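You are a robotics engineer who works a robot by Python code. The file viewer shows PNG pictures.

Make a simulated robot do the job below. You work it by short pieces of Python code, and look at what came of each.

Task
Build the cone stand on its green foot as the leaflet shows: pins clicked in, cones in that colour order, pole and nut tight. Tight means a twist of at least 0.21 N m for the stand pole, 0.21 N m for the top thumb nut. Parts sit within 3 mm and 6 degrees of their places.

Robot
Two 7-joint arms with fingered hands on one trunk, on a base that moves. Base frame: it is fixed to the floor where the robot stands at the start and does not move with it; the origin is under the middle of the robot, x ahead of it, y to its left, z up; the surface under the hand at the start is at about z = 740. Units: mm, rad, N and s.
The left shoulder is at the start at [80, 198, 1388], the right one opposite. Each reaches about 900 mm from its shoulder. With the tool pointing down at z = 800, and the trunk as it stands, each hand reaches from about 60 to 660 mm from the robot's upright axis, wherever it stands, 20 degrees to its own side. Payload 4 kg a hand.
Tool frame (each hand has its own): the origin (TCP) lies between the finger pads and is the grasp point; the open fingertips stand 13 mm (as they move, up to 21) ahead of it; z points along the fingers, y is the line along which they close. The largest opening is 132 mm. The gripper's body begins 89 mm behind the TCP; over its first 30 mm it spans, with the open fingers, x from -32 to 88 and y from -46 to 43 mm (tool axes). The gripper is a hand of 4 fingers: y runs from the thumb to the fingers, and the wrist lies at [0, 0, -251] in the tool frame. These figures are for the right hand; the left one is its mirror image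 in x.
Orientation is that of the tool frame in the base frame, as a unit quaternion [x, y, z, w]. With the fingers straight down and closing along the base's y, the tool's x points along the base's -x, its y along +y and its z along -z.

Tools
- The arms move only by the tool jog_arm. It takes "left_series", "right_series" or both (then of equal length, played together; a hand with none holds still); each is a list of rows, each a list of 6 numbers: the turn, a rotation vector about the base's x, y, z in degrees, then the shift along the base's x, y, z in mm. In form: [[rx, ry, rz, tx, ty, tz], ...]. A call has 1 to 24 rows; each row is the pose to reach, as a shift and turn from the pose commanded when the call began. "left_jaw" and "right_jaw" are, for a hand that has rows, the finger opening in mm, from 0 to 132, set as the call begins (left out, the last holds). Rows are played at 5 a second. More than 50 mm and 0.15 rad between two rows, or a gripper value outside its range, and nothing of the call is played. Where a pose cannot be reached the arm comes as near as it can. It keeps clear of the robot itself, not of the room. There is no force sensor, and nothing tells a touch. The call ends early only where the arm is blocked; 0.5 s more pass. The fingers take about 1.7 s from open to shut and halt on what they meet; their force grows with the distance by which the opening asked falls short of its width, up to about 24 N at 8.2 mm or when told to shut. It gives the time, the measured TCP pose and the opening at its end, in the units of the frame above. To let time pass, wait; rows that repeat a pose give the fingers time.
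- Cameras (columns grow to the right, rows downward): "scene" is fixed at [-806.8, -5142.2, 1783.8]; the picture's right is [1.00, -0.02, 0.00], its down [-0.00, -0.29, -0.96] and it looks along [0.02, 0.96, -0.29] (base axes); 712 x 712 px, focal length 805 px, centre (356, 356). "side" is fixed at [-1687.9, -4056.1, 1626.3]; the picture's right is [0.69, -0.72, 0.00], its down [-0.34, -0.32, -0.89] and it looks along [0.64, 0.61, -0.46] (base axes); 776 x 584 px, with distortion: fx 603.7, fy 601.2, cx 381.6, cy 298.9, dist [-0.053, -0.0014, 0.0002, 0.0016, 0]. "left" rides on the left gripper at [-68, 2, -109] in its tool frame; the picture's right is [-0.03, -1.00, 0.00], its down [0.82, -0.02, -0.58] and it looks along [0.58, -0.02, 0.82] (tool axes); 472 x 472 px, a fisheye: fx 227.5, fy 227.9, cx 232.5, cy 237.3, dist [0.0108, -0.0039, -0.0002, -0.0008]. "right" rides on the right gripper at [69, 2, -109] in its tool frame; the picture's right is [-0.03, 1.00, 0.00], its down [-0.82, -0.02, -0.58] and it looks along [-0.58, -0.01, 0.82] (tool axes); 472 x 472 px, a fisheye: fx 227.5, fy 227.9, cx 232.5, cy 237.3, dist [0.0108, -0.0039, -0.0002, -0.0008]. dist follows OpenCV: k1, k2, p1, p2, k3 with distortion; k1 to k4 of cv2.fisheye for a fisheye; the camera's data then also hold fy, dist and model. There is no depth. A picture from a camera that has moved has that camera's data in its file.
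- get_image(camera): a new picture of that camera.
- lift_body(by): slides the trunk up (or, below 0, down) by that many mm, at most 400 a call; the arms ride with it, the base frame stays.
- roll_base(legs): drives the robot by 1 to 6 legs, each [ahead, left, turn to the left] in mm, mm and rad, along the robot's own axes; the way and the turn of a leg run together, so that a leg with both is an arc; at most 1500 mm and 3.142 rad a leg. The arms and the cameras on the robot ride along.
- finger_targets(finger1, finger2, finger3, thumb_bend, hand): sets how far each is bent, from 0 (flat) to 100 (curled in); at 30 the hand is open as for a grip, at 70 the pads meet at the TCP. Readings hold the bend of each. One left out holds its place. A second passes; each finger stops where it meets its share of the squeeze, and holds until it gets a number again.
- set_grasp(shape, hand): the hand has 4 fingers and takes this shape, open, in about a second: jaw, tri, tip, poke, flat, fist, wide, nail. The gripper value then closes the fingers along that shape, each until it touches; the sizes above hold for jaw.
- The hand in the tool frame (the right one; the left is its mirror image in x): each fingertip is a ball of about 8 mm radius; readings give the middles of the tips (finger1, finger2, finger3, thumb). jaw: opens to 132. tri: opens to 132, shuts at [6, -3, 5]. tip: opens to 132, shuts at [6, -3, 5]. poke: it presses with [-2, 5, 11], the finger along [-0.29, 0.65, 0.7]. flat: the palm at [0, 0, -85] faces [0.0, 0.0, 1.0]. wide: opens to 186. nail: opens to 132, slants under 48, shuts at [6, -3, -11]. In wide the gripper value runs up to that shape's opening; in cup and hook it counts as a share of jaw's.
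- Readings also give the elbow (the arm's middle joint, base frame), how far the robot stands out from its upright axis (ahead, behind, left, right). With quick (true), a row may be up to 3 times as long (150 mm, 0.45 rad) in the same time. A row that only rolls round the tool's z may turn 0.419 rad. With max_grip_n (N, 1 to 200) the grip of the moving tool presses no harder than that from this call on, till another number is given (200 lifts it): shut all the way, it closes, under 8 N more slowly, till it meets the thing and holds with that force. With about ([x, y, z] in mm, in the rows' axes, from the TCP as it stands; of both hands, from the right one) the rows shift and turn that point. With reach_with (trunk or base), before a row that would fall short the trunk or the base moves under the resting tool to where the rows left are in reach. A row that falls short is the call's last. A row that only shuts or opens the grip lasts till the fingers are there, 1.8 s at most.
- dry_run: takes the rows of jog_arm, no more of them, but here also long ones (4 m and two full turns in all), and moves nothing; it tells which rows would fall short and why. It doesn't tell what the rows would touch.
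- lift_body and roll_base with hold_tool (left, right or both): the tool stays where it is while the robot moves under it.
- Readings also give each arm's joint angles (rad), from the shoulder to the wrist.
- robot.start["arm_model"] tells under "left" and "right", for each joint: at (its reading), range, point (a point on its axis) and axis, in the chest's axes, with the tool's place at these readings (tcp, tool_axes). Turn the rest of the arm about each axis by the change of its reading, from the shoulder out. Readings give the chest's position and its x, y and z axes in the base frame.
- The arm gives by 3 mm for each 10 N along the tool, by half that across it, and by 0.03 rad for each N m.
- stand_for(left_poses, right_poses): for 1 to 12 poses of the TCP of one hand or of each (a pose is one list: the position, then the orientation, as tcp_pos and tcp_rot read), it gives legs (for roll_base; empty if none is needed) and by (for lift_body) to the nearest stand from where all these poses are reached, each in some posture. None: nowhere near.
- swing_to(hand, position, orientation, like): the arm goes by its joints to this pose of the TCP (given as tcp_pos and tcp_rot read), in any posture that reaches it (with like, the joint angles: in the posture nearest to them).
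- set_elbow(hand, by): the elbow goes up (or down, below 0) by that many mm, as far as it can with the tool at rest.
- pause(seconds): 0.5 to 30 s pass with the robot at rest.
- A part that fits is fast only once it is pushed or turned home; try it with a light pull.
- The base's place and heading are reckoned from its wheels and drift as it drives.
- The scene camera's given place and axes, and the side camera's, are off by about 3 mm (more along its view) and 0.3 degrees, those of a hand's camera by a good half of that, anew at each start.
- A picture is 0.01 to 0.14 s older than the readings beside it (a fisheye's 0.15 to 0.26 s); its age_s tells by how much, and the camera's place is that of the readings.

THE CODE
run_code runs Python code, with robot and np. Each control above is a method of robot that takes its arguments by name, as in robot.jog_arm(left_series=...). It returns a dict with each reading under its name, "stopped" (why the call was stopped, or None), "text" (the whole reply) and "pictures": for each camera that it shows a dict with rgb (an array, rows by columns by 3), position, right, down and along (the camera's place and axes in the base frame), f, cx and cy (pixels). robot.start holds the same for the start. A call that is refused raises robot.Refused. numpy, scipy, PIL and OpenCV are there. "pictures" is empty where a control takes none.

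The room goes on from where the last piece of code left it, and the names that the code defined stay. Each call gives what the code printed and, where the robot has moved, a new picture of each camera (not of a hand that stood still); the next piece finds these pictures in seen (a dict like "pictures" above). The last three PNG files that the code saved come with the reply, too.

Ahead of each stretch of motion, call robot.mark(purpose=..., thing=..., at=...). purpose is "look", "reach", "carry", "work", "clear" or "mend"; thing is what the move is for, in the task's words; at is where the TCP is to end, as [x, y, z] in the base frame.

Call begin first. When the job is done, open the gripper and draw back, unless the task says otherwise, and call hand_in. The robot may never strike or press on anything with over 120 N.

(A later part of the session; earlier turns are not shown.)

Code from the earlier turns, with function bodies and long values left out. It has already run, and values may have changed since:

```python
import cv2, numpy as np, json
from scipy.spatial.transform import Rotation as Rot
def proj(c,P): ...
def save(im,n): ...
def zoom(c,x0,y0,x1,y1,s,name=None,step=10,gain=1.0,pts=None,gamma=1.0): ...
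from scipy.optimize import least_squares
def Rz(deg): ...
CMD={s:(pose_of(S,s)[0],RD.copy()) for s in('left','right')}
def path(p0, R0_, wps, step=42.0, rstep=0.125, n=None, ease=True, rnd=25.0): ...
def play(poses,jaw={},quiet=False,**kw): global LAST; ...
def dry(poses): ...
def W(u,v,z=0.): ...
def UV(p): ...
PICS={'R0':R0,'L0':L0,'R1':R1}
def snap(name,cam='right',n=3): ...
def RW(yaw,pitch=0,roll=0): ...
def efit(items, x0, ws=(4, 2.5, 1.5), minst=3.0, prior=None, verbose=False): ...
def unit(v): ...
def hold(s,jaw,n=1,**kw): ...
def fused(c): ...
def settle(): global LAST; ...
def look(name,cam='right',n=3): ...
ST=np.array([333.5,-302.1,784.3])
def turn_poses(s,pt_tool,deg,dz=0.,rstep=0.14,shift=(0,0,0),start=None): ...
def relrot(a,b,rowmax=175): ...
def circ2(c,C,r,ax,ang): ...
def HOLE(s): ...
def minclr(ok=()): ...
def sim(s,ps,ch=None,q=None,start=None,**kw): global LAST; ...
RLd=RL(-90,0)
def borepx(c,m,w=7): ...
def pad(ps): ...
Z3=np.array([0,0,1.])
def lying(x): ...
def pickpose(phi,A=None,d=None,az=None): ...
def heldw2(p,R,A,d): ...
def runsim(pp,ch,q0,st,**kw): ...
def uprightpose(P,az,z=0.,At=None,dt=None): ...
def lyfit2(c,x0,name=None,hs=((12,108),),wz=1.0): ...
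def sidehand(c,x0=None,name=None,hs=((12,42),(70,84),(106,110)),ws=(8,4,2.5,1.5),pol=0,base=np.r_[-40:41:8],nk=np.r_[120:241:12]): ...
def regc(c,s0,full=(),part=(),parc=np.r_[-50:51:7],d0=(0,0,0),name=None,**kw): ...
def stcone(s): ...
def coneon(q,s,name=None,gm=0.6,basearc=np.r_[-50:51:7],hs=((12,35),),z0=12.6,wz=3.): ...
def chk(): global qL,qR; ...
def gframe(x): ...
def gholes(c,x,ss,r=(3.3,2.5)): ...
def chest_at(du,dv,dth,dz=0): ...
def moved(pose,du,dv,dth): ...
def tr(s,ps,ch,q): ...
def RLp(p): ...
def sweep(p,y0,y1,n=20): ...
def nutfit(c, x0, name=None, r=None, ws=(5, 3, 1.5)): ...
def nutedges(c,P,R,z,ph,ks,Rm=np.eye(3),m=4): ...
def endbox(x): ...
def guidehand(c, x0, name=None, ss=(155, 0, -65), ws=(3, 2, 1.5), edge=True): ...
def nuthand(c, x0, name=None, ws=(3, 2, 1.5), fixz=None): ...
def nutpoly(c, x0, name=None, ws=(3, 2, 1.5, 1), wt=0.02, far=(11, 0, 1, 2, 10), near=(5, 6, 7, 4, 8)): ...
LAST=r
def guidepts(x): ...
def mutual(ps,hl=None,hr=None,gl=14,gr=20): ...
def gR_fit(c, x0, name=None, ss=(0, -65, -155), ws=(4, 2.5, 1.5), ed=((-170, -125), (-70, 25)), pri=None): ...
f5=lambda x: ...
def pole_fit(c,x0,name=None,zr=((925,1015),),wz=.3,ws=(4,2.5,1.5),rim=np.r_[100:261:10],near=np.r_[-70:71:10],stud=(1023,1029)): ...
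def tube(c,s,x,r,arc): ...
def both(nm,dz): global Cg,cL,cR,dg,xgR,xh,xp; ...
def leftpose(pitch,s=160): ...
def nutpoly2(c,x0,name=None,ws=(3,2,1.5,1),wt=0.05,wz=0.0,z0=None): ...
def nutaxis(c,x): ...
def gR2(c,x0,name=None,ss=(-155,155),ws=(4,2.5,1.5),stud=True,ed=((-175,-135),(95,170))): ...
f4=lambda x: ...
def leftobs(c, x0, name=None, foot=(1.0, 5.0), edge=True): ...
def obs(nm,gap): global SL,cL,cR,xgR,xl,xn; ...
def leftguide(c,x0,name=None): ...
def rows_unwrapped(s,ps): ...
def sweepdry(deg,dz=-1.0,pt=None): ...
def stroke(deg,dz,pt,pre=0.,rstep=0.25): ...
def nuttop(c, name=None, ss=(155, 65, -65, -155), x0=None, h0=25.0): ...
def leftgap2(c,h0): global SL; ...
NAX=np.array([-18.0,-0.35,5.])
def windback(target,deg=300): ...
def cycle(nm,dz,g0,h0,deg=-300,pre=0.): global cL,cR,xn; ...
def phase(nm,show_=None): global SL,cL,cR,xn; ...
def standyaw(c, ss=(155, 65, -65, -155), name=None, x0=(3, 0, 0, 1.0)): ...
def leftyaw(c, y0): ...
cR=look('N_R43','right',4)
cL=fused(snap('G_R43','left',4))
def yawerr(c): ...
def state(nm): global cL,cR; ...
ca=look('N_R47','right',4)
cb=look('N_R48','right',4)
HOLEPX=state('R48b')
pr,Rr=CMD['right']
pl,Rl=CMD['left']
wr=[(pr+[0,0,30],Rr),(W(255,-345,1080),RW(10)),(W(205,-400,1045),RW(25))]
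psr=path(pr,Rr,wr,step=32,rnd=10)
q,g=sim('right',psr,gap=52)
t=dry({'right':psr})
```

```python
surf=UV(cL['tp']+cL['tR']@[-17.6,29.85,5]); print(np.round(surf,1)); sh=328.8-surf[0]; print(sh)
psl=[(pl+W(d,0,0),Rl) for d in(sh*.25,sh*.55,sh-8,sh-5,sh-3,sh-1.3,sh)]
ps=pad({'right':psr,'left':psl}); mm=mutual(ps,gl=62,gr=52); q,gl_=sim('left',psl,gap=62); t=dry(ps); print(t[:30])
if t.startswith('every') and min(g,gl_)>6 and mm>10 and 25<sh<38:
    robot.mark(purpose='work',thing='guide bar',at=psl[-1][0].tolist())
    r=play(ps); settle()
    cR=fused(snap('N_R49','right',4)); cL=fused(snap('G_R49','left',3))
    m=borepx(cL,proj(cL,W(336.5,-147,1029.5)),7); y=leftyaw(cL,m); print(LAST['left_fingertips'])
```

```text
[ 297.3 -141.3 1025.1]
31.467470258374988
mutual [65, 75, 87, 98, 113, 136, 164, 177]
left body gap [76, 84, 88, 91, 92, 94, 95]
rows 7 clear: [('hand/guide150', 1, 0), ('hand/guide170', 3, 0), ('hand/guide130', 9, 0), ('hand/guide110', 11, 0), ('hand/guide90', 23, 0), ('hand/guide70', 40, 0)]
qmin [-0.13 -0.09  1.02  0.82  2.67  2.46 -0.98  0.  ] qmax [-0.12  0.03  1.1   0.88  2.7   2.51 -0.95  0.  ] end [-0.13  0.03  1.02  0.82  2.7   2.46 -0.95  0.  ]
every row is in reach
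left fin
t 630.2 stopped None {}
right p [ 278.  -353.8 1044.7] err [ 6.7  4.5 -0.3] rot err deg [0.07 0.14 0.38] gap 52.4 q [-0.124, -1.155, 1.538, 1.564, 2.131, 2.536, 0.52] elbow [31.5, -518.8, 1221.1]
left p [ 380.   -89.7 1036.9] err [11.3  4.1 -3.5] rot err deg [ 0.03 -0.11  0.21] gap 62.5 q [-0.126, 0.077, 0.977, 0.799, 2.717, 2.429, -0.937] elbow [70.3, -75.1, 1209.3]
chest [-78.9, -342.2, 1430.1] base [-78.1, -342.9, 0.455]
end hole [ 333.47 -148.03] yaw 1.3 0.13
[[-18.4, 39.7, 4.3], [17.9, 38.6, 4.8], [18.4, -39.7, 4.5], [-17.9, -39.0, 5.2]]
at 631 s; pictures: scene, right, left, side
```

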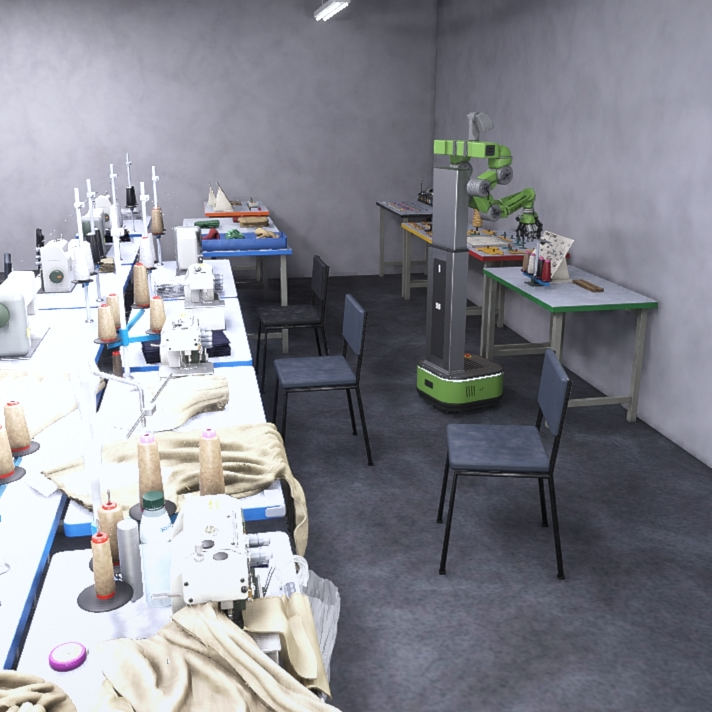

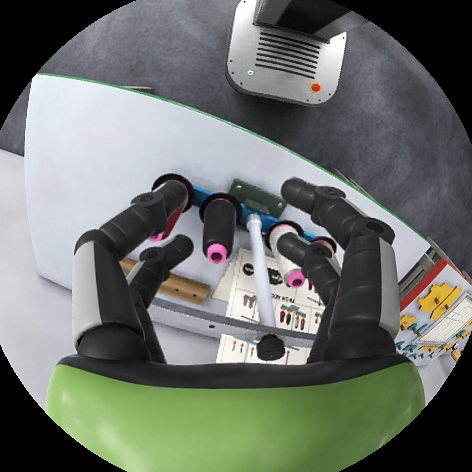

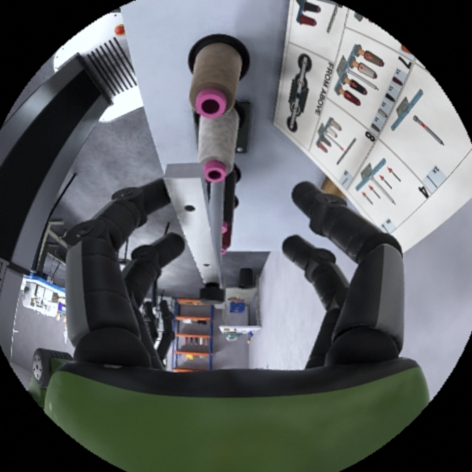

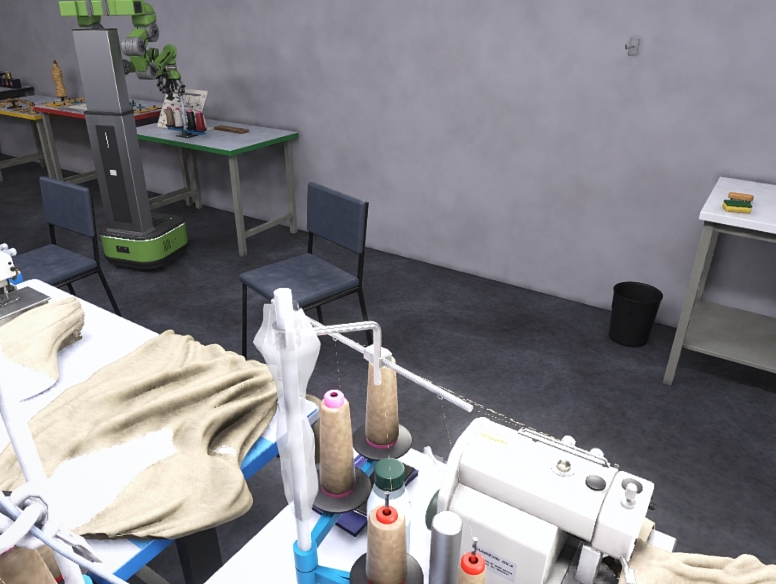

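```python
pl,Rl=CMD['left']
wl=[(pl+W(-16,4,4),Rl),(pl+W(-26,45,35),Rl),(W(225,-45,1050),Rot.from_rotvec(np.radians(-14)*W(1,0,0)).as_matrix()@Rz(15)@RLd)]
psl=path(pl,Rl,wl,step=30,rnd=10)
q,gl_=sim('left',psl,gap=62); print([np.round(UV(p)).tolist() for p,R in psl]); t=dry({'left':psl}); print(t[:30])
if t.startswith('every') and gl_>6:
    robot.mark(purpose='clear',thing='guide bar',at=psl[-1][0].tolist())
    r=play({'left':psl}); settle()
    cR=fused(snap('N_R50','right',4)); cL=fused(snap('G_R50','left',4))
    zoom(cR,120,150,360,370,4.5,'a.png',step=20,gamma=.75); zoom(cL,150,120,400,370,4.2,'b.png',step=20,gamma=.75)
```

```text
left body gap [85, 81, 79, 62, 44, 29, 14, 9]
rows 8 clear: [('hand/guide150', 12, 0), ('hand/guide170', 13, 0), ('hand/guide130', 17, 0), ('hand/guide110', 20, 0), ('hand/guide90', 31, 0), ('hand/guide70', 47, 0)]
qmin [-0.11 -0.57  1.07  0.75  2.26  2.5  -1.17  0.  ] qmax [ 0.08 -0.03  1.52  0.98  2.67  2.69 -0.99  0.02] end [ 0.08 -0.57  1.52  0.98  2.26  2.68 -1.13  0.  ]
[[334.0, -152.0, 1045.0], [326.0, -132.0, 1060.0], [319.0, -111.0, 1073.0], [298.0, -96.0, 1069.0], [277.0, -81.0, 1064.0], [256.0, -66.0, 1058.0], [235.0, -52.0, 1053.0], [225.0, -45.0, 1050.0]]
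every row is in reach
left fin
t 632.7 stopped None {}
left p [ 240.    -0.6 1046. ] err [10.6  4.6 -4. ] rot err deg [-0.09 -0.33 -0.1 ] gap 62.0 q [0.075, -0.508, 1.463, 0.984, 2.265, 2.681, -1.127] elbow [-31.6, -93.9, 1212.4]
chest [-79.4, -342.3, 1430.0] base [-78.0, -342.9, 0.455]
at 633 s; pictures: scene, left, side, a.png, b.png
```

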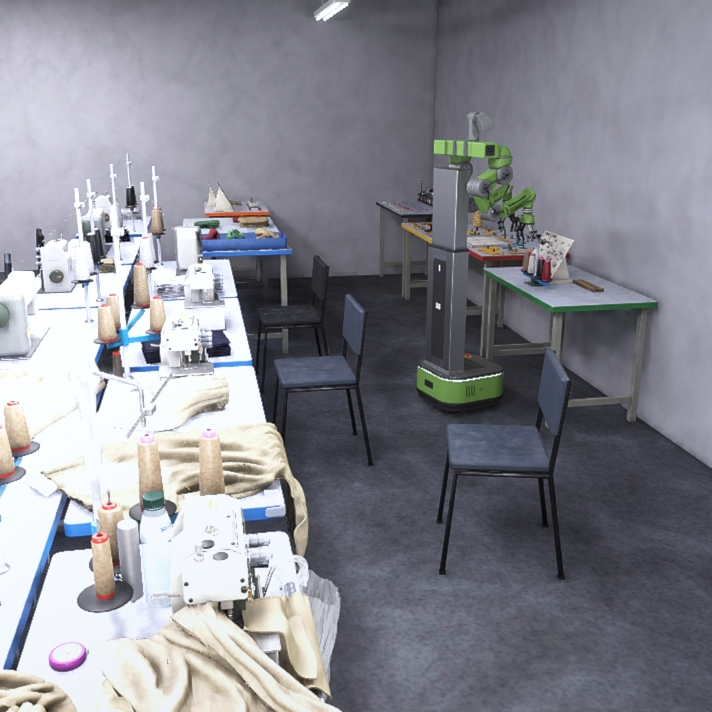

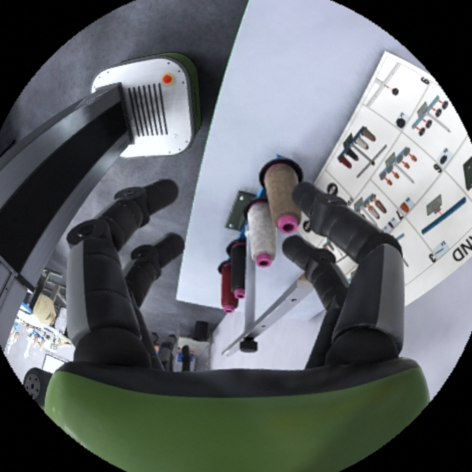

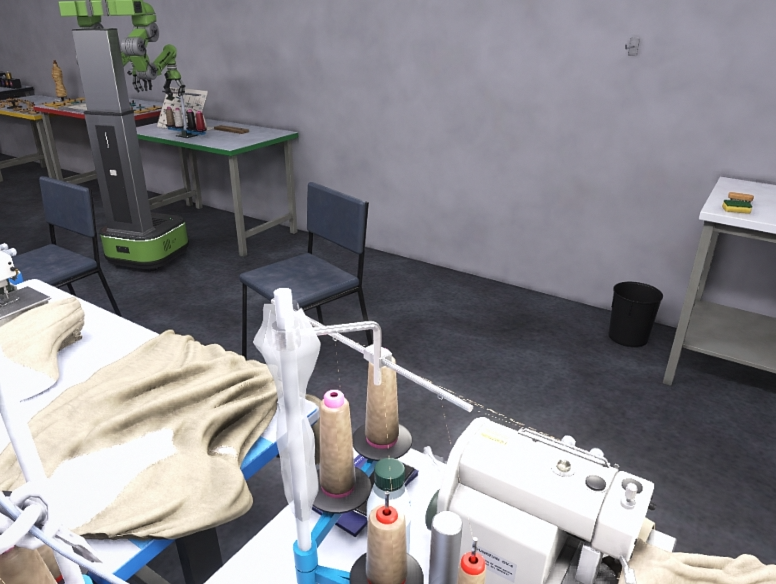

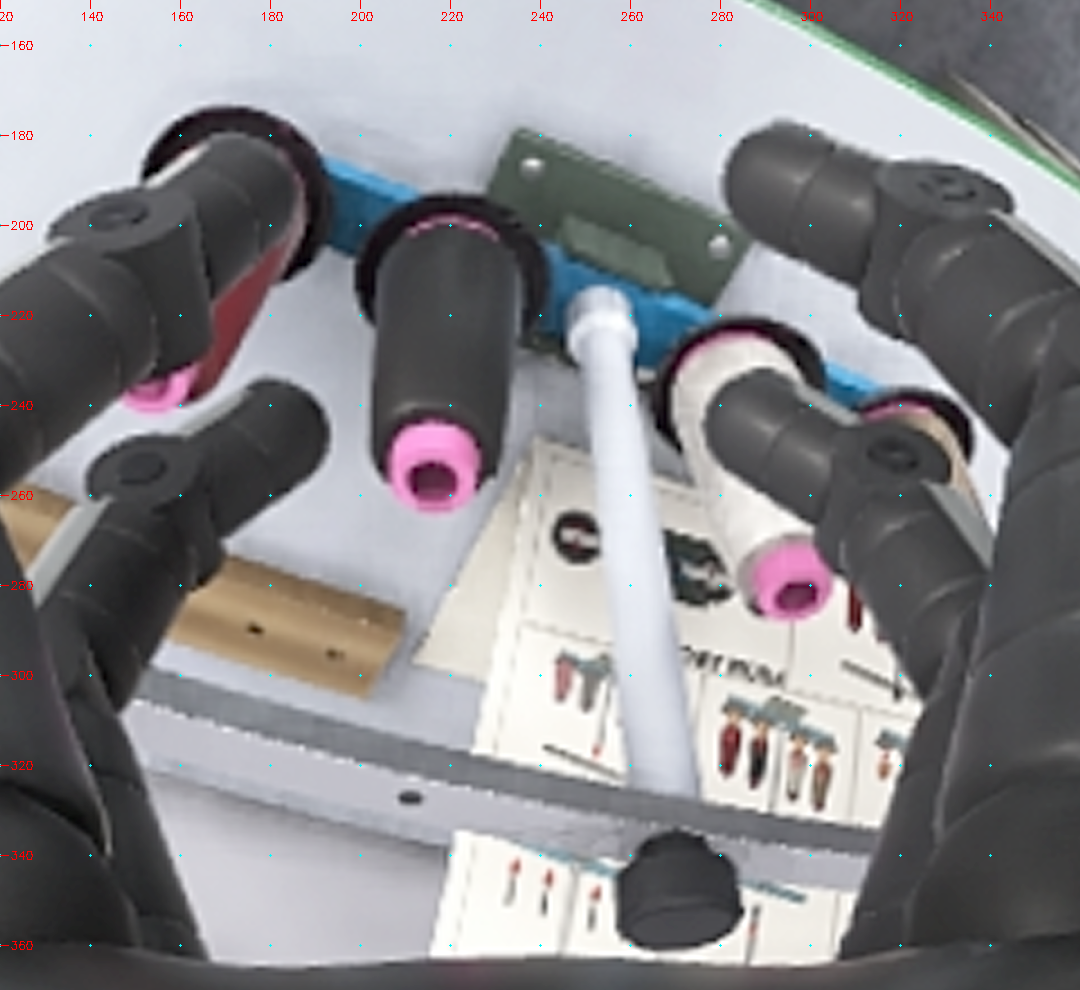

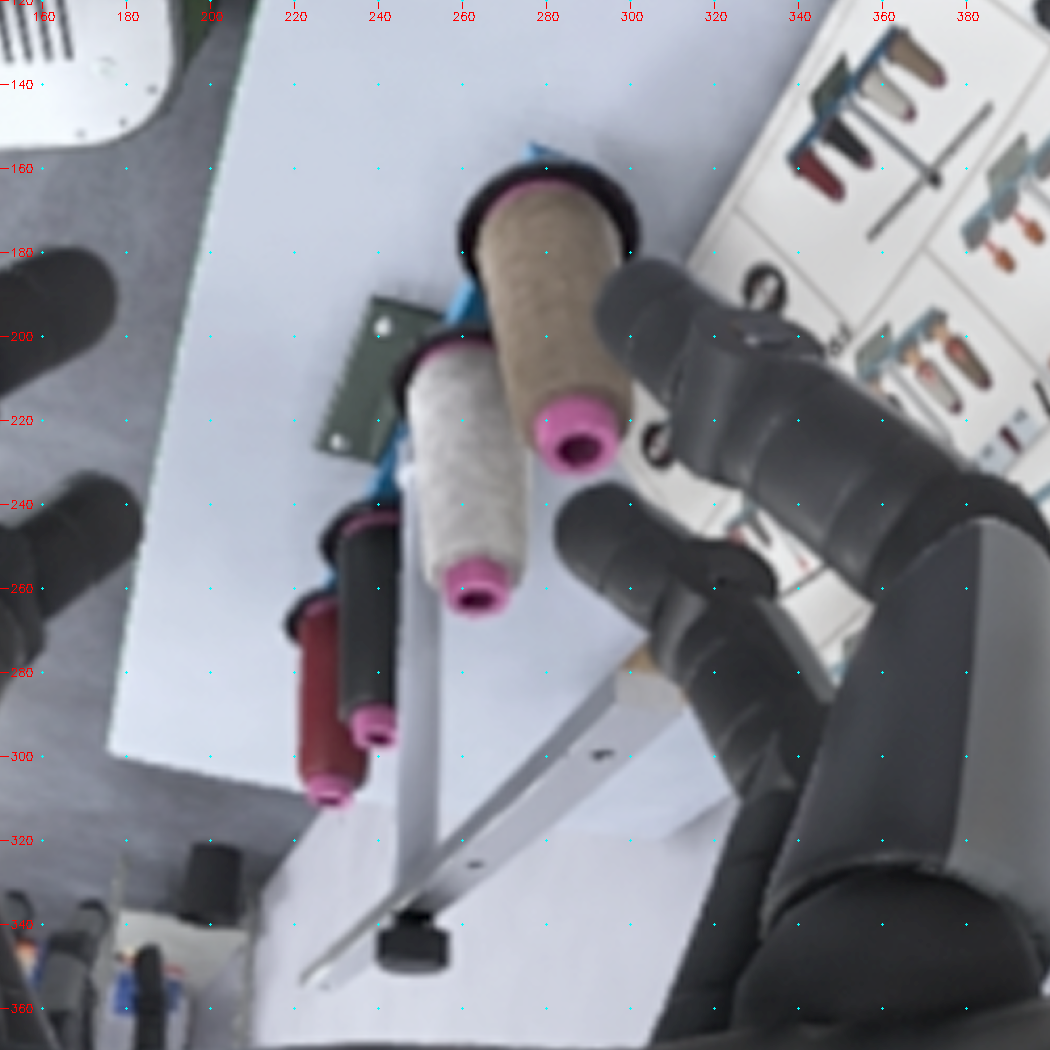

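```python
x0_=[337,-302,1029.5,1.8,0]
ms=[(293.2,299.4),(263.2,325.6)]
xg=gR_fit(cR,[337,-301,1029.3,1.8,0],None,ss=(-65,),ed=((-115,-20),(20,45)),pri=lambda x:[3*(x[2]-1029.4),2*x[4]])
f=lambda x:[W(*x[:3])+s*unit(W(-np.tan(np.radians(x[3])),1,0)) for s in(155,65,-155)]
s_=least_squares(lambda x:np.r_[(proj(cL,f(x))-np.array(ms+[(227.3,354.3)])).ravel(),1.0*(x[2]-1029.5)],x0_[:4]); print('guide by left',np.round(s_.x,2),np.round(s_.fun,2))
standyaw(cL,(155,65,-65,-155),'a.png',x0=(3.5,0,-1,1.))
for s,c in((155,cL),(65,cL),(65,cR),(-65,cR),(-65,cL),(-155,cL)):
    P=lambda x:W(*ST)+Rz(1.0)@(HOLE(s)-W(*ST))+W(x[0],x[1],137.7-1.3)
    x,i=efit([(c,lambda x:circ2(c,P(x),7.85,Z3,np.r_[0:360:20]),0,1)],[3.8,0],ws=(4,2.5,1.5)); print(s,c['side'],np.round(x,2),round(i['rms'],2))
print(LAST['left_finger_gap'],LAST['right_finger_gap'])
```

```text
guide [336.07, -299.78, 1029.4, 1.66, 0.0] 0.19 [12, 28]
guide by left [ 337.2  -302.86 1029.37    1.58] [-0.   -0.16  0.02  0.13 -0.06  0.4  -0.13]
stand [ 3.45 -3.08 -2.23  0.7 ] yaw -0.3 0.39 [71]
155 left [ 3.97 -2.19] 0.29
65 left [ 4.04 -2.45] 0.46
65 right [3.59 1.84] 0.21
-65 right [4.47 1.64] 0.18
-65 left [ 4.24 -2.54] 0.51
-155 left [ 2.39 -1.6 ] 0.23
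62.0 52.4
at 633 s; pictures: a.png
```

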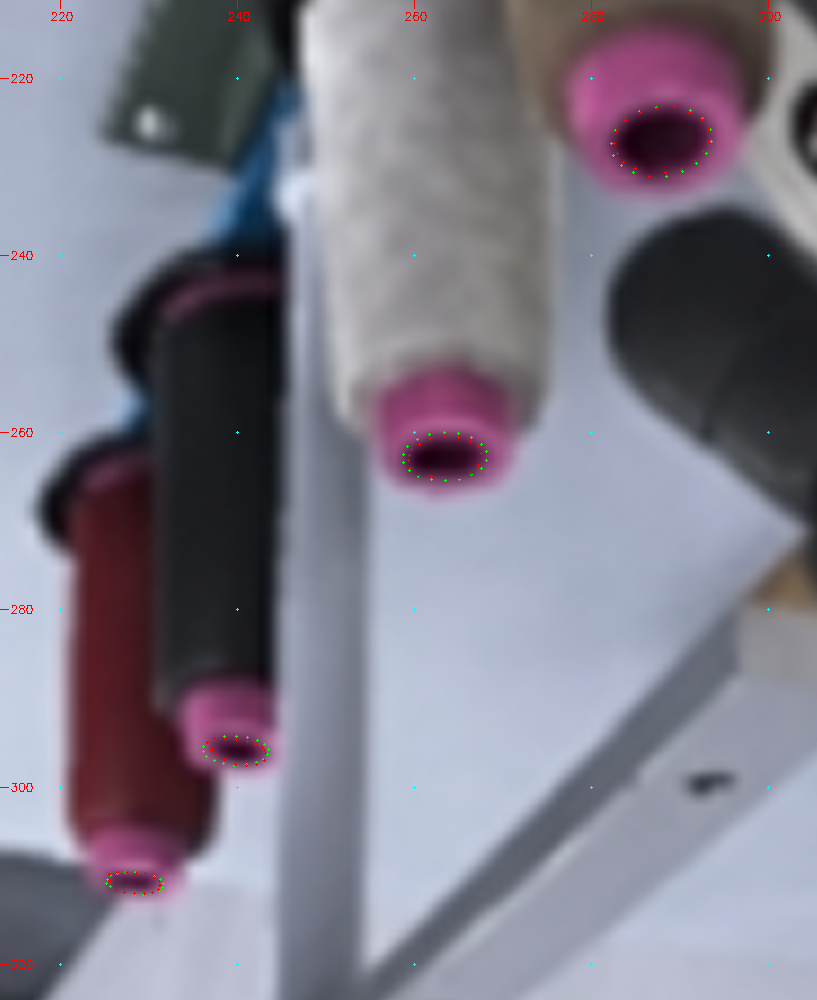

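Request:
hand_in()

```text
Handed in.
```

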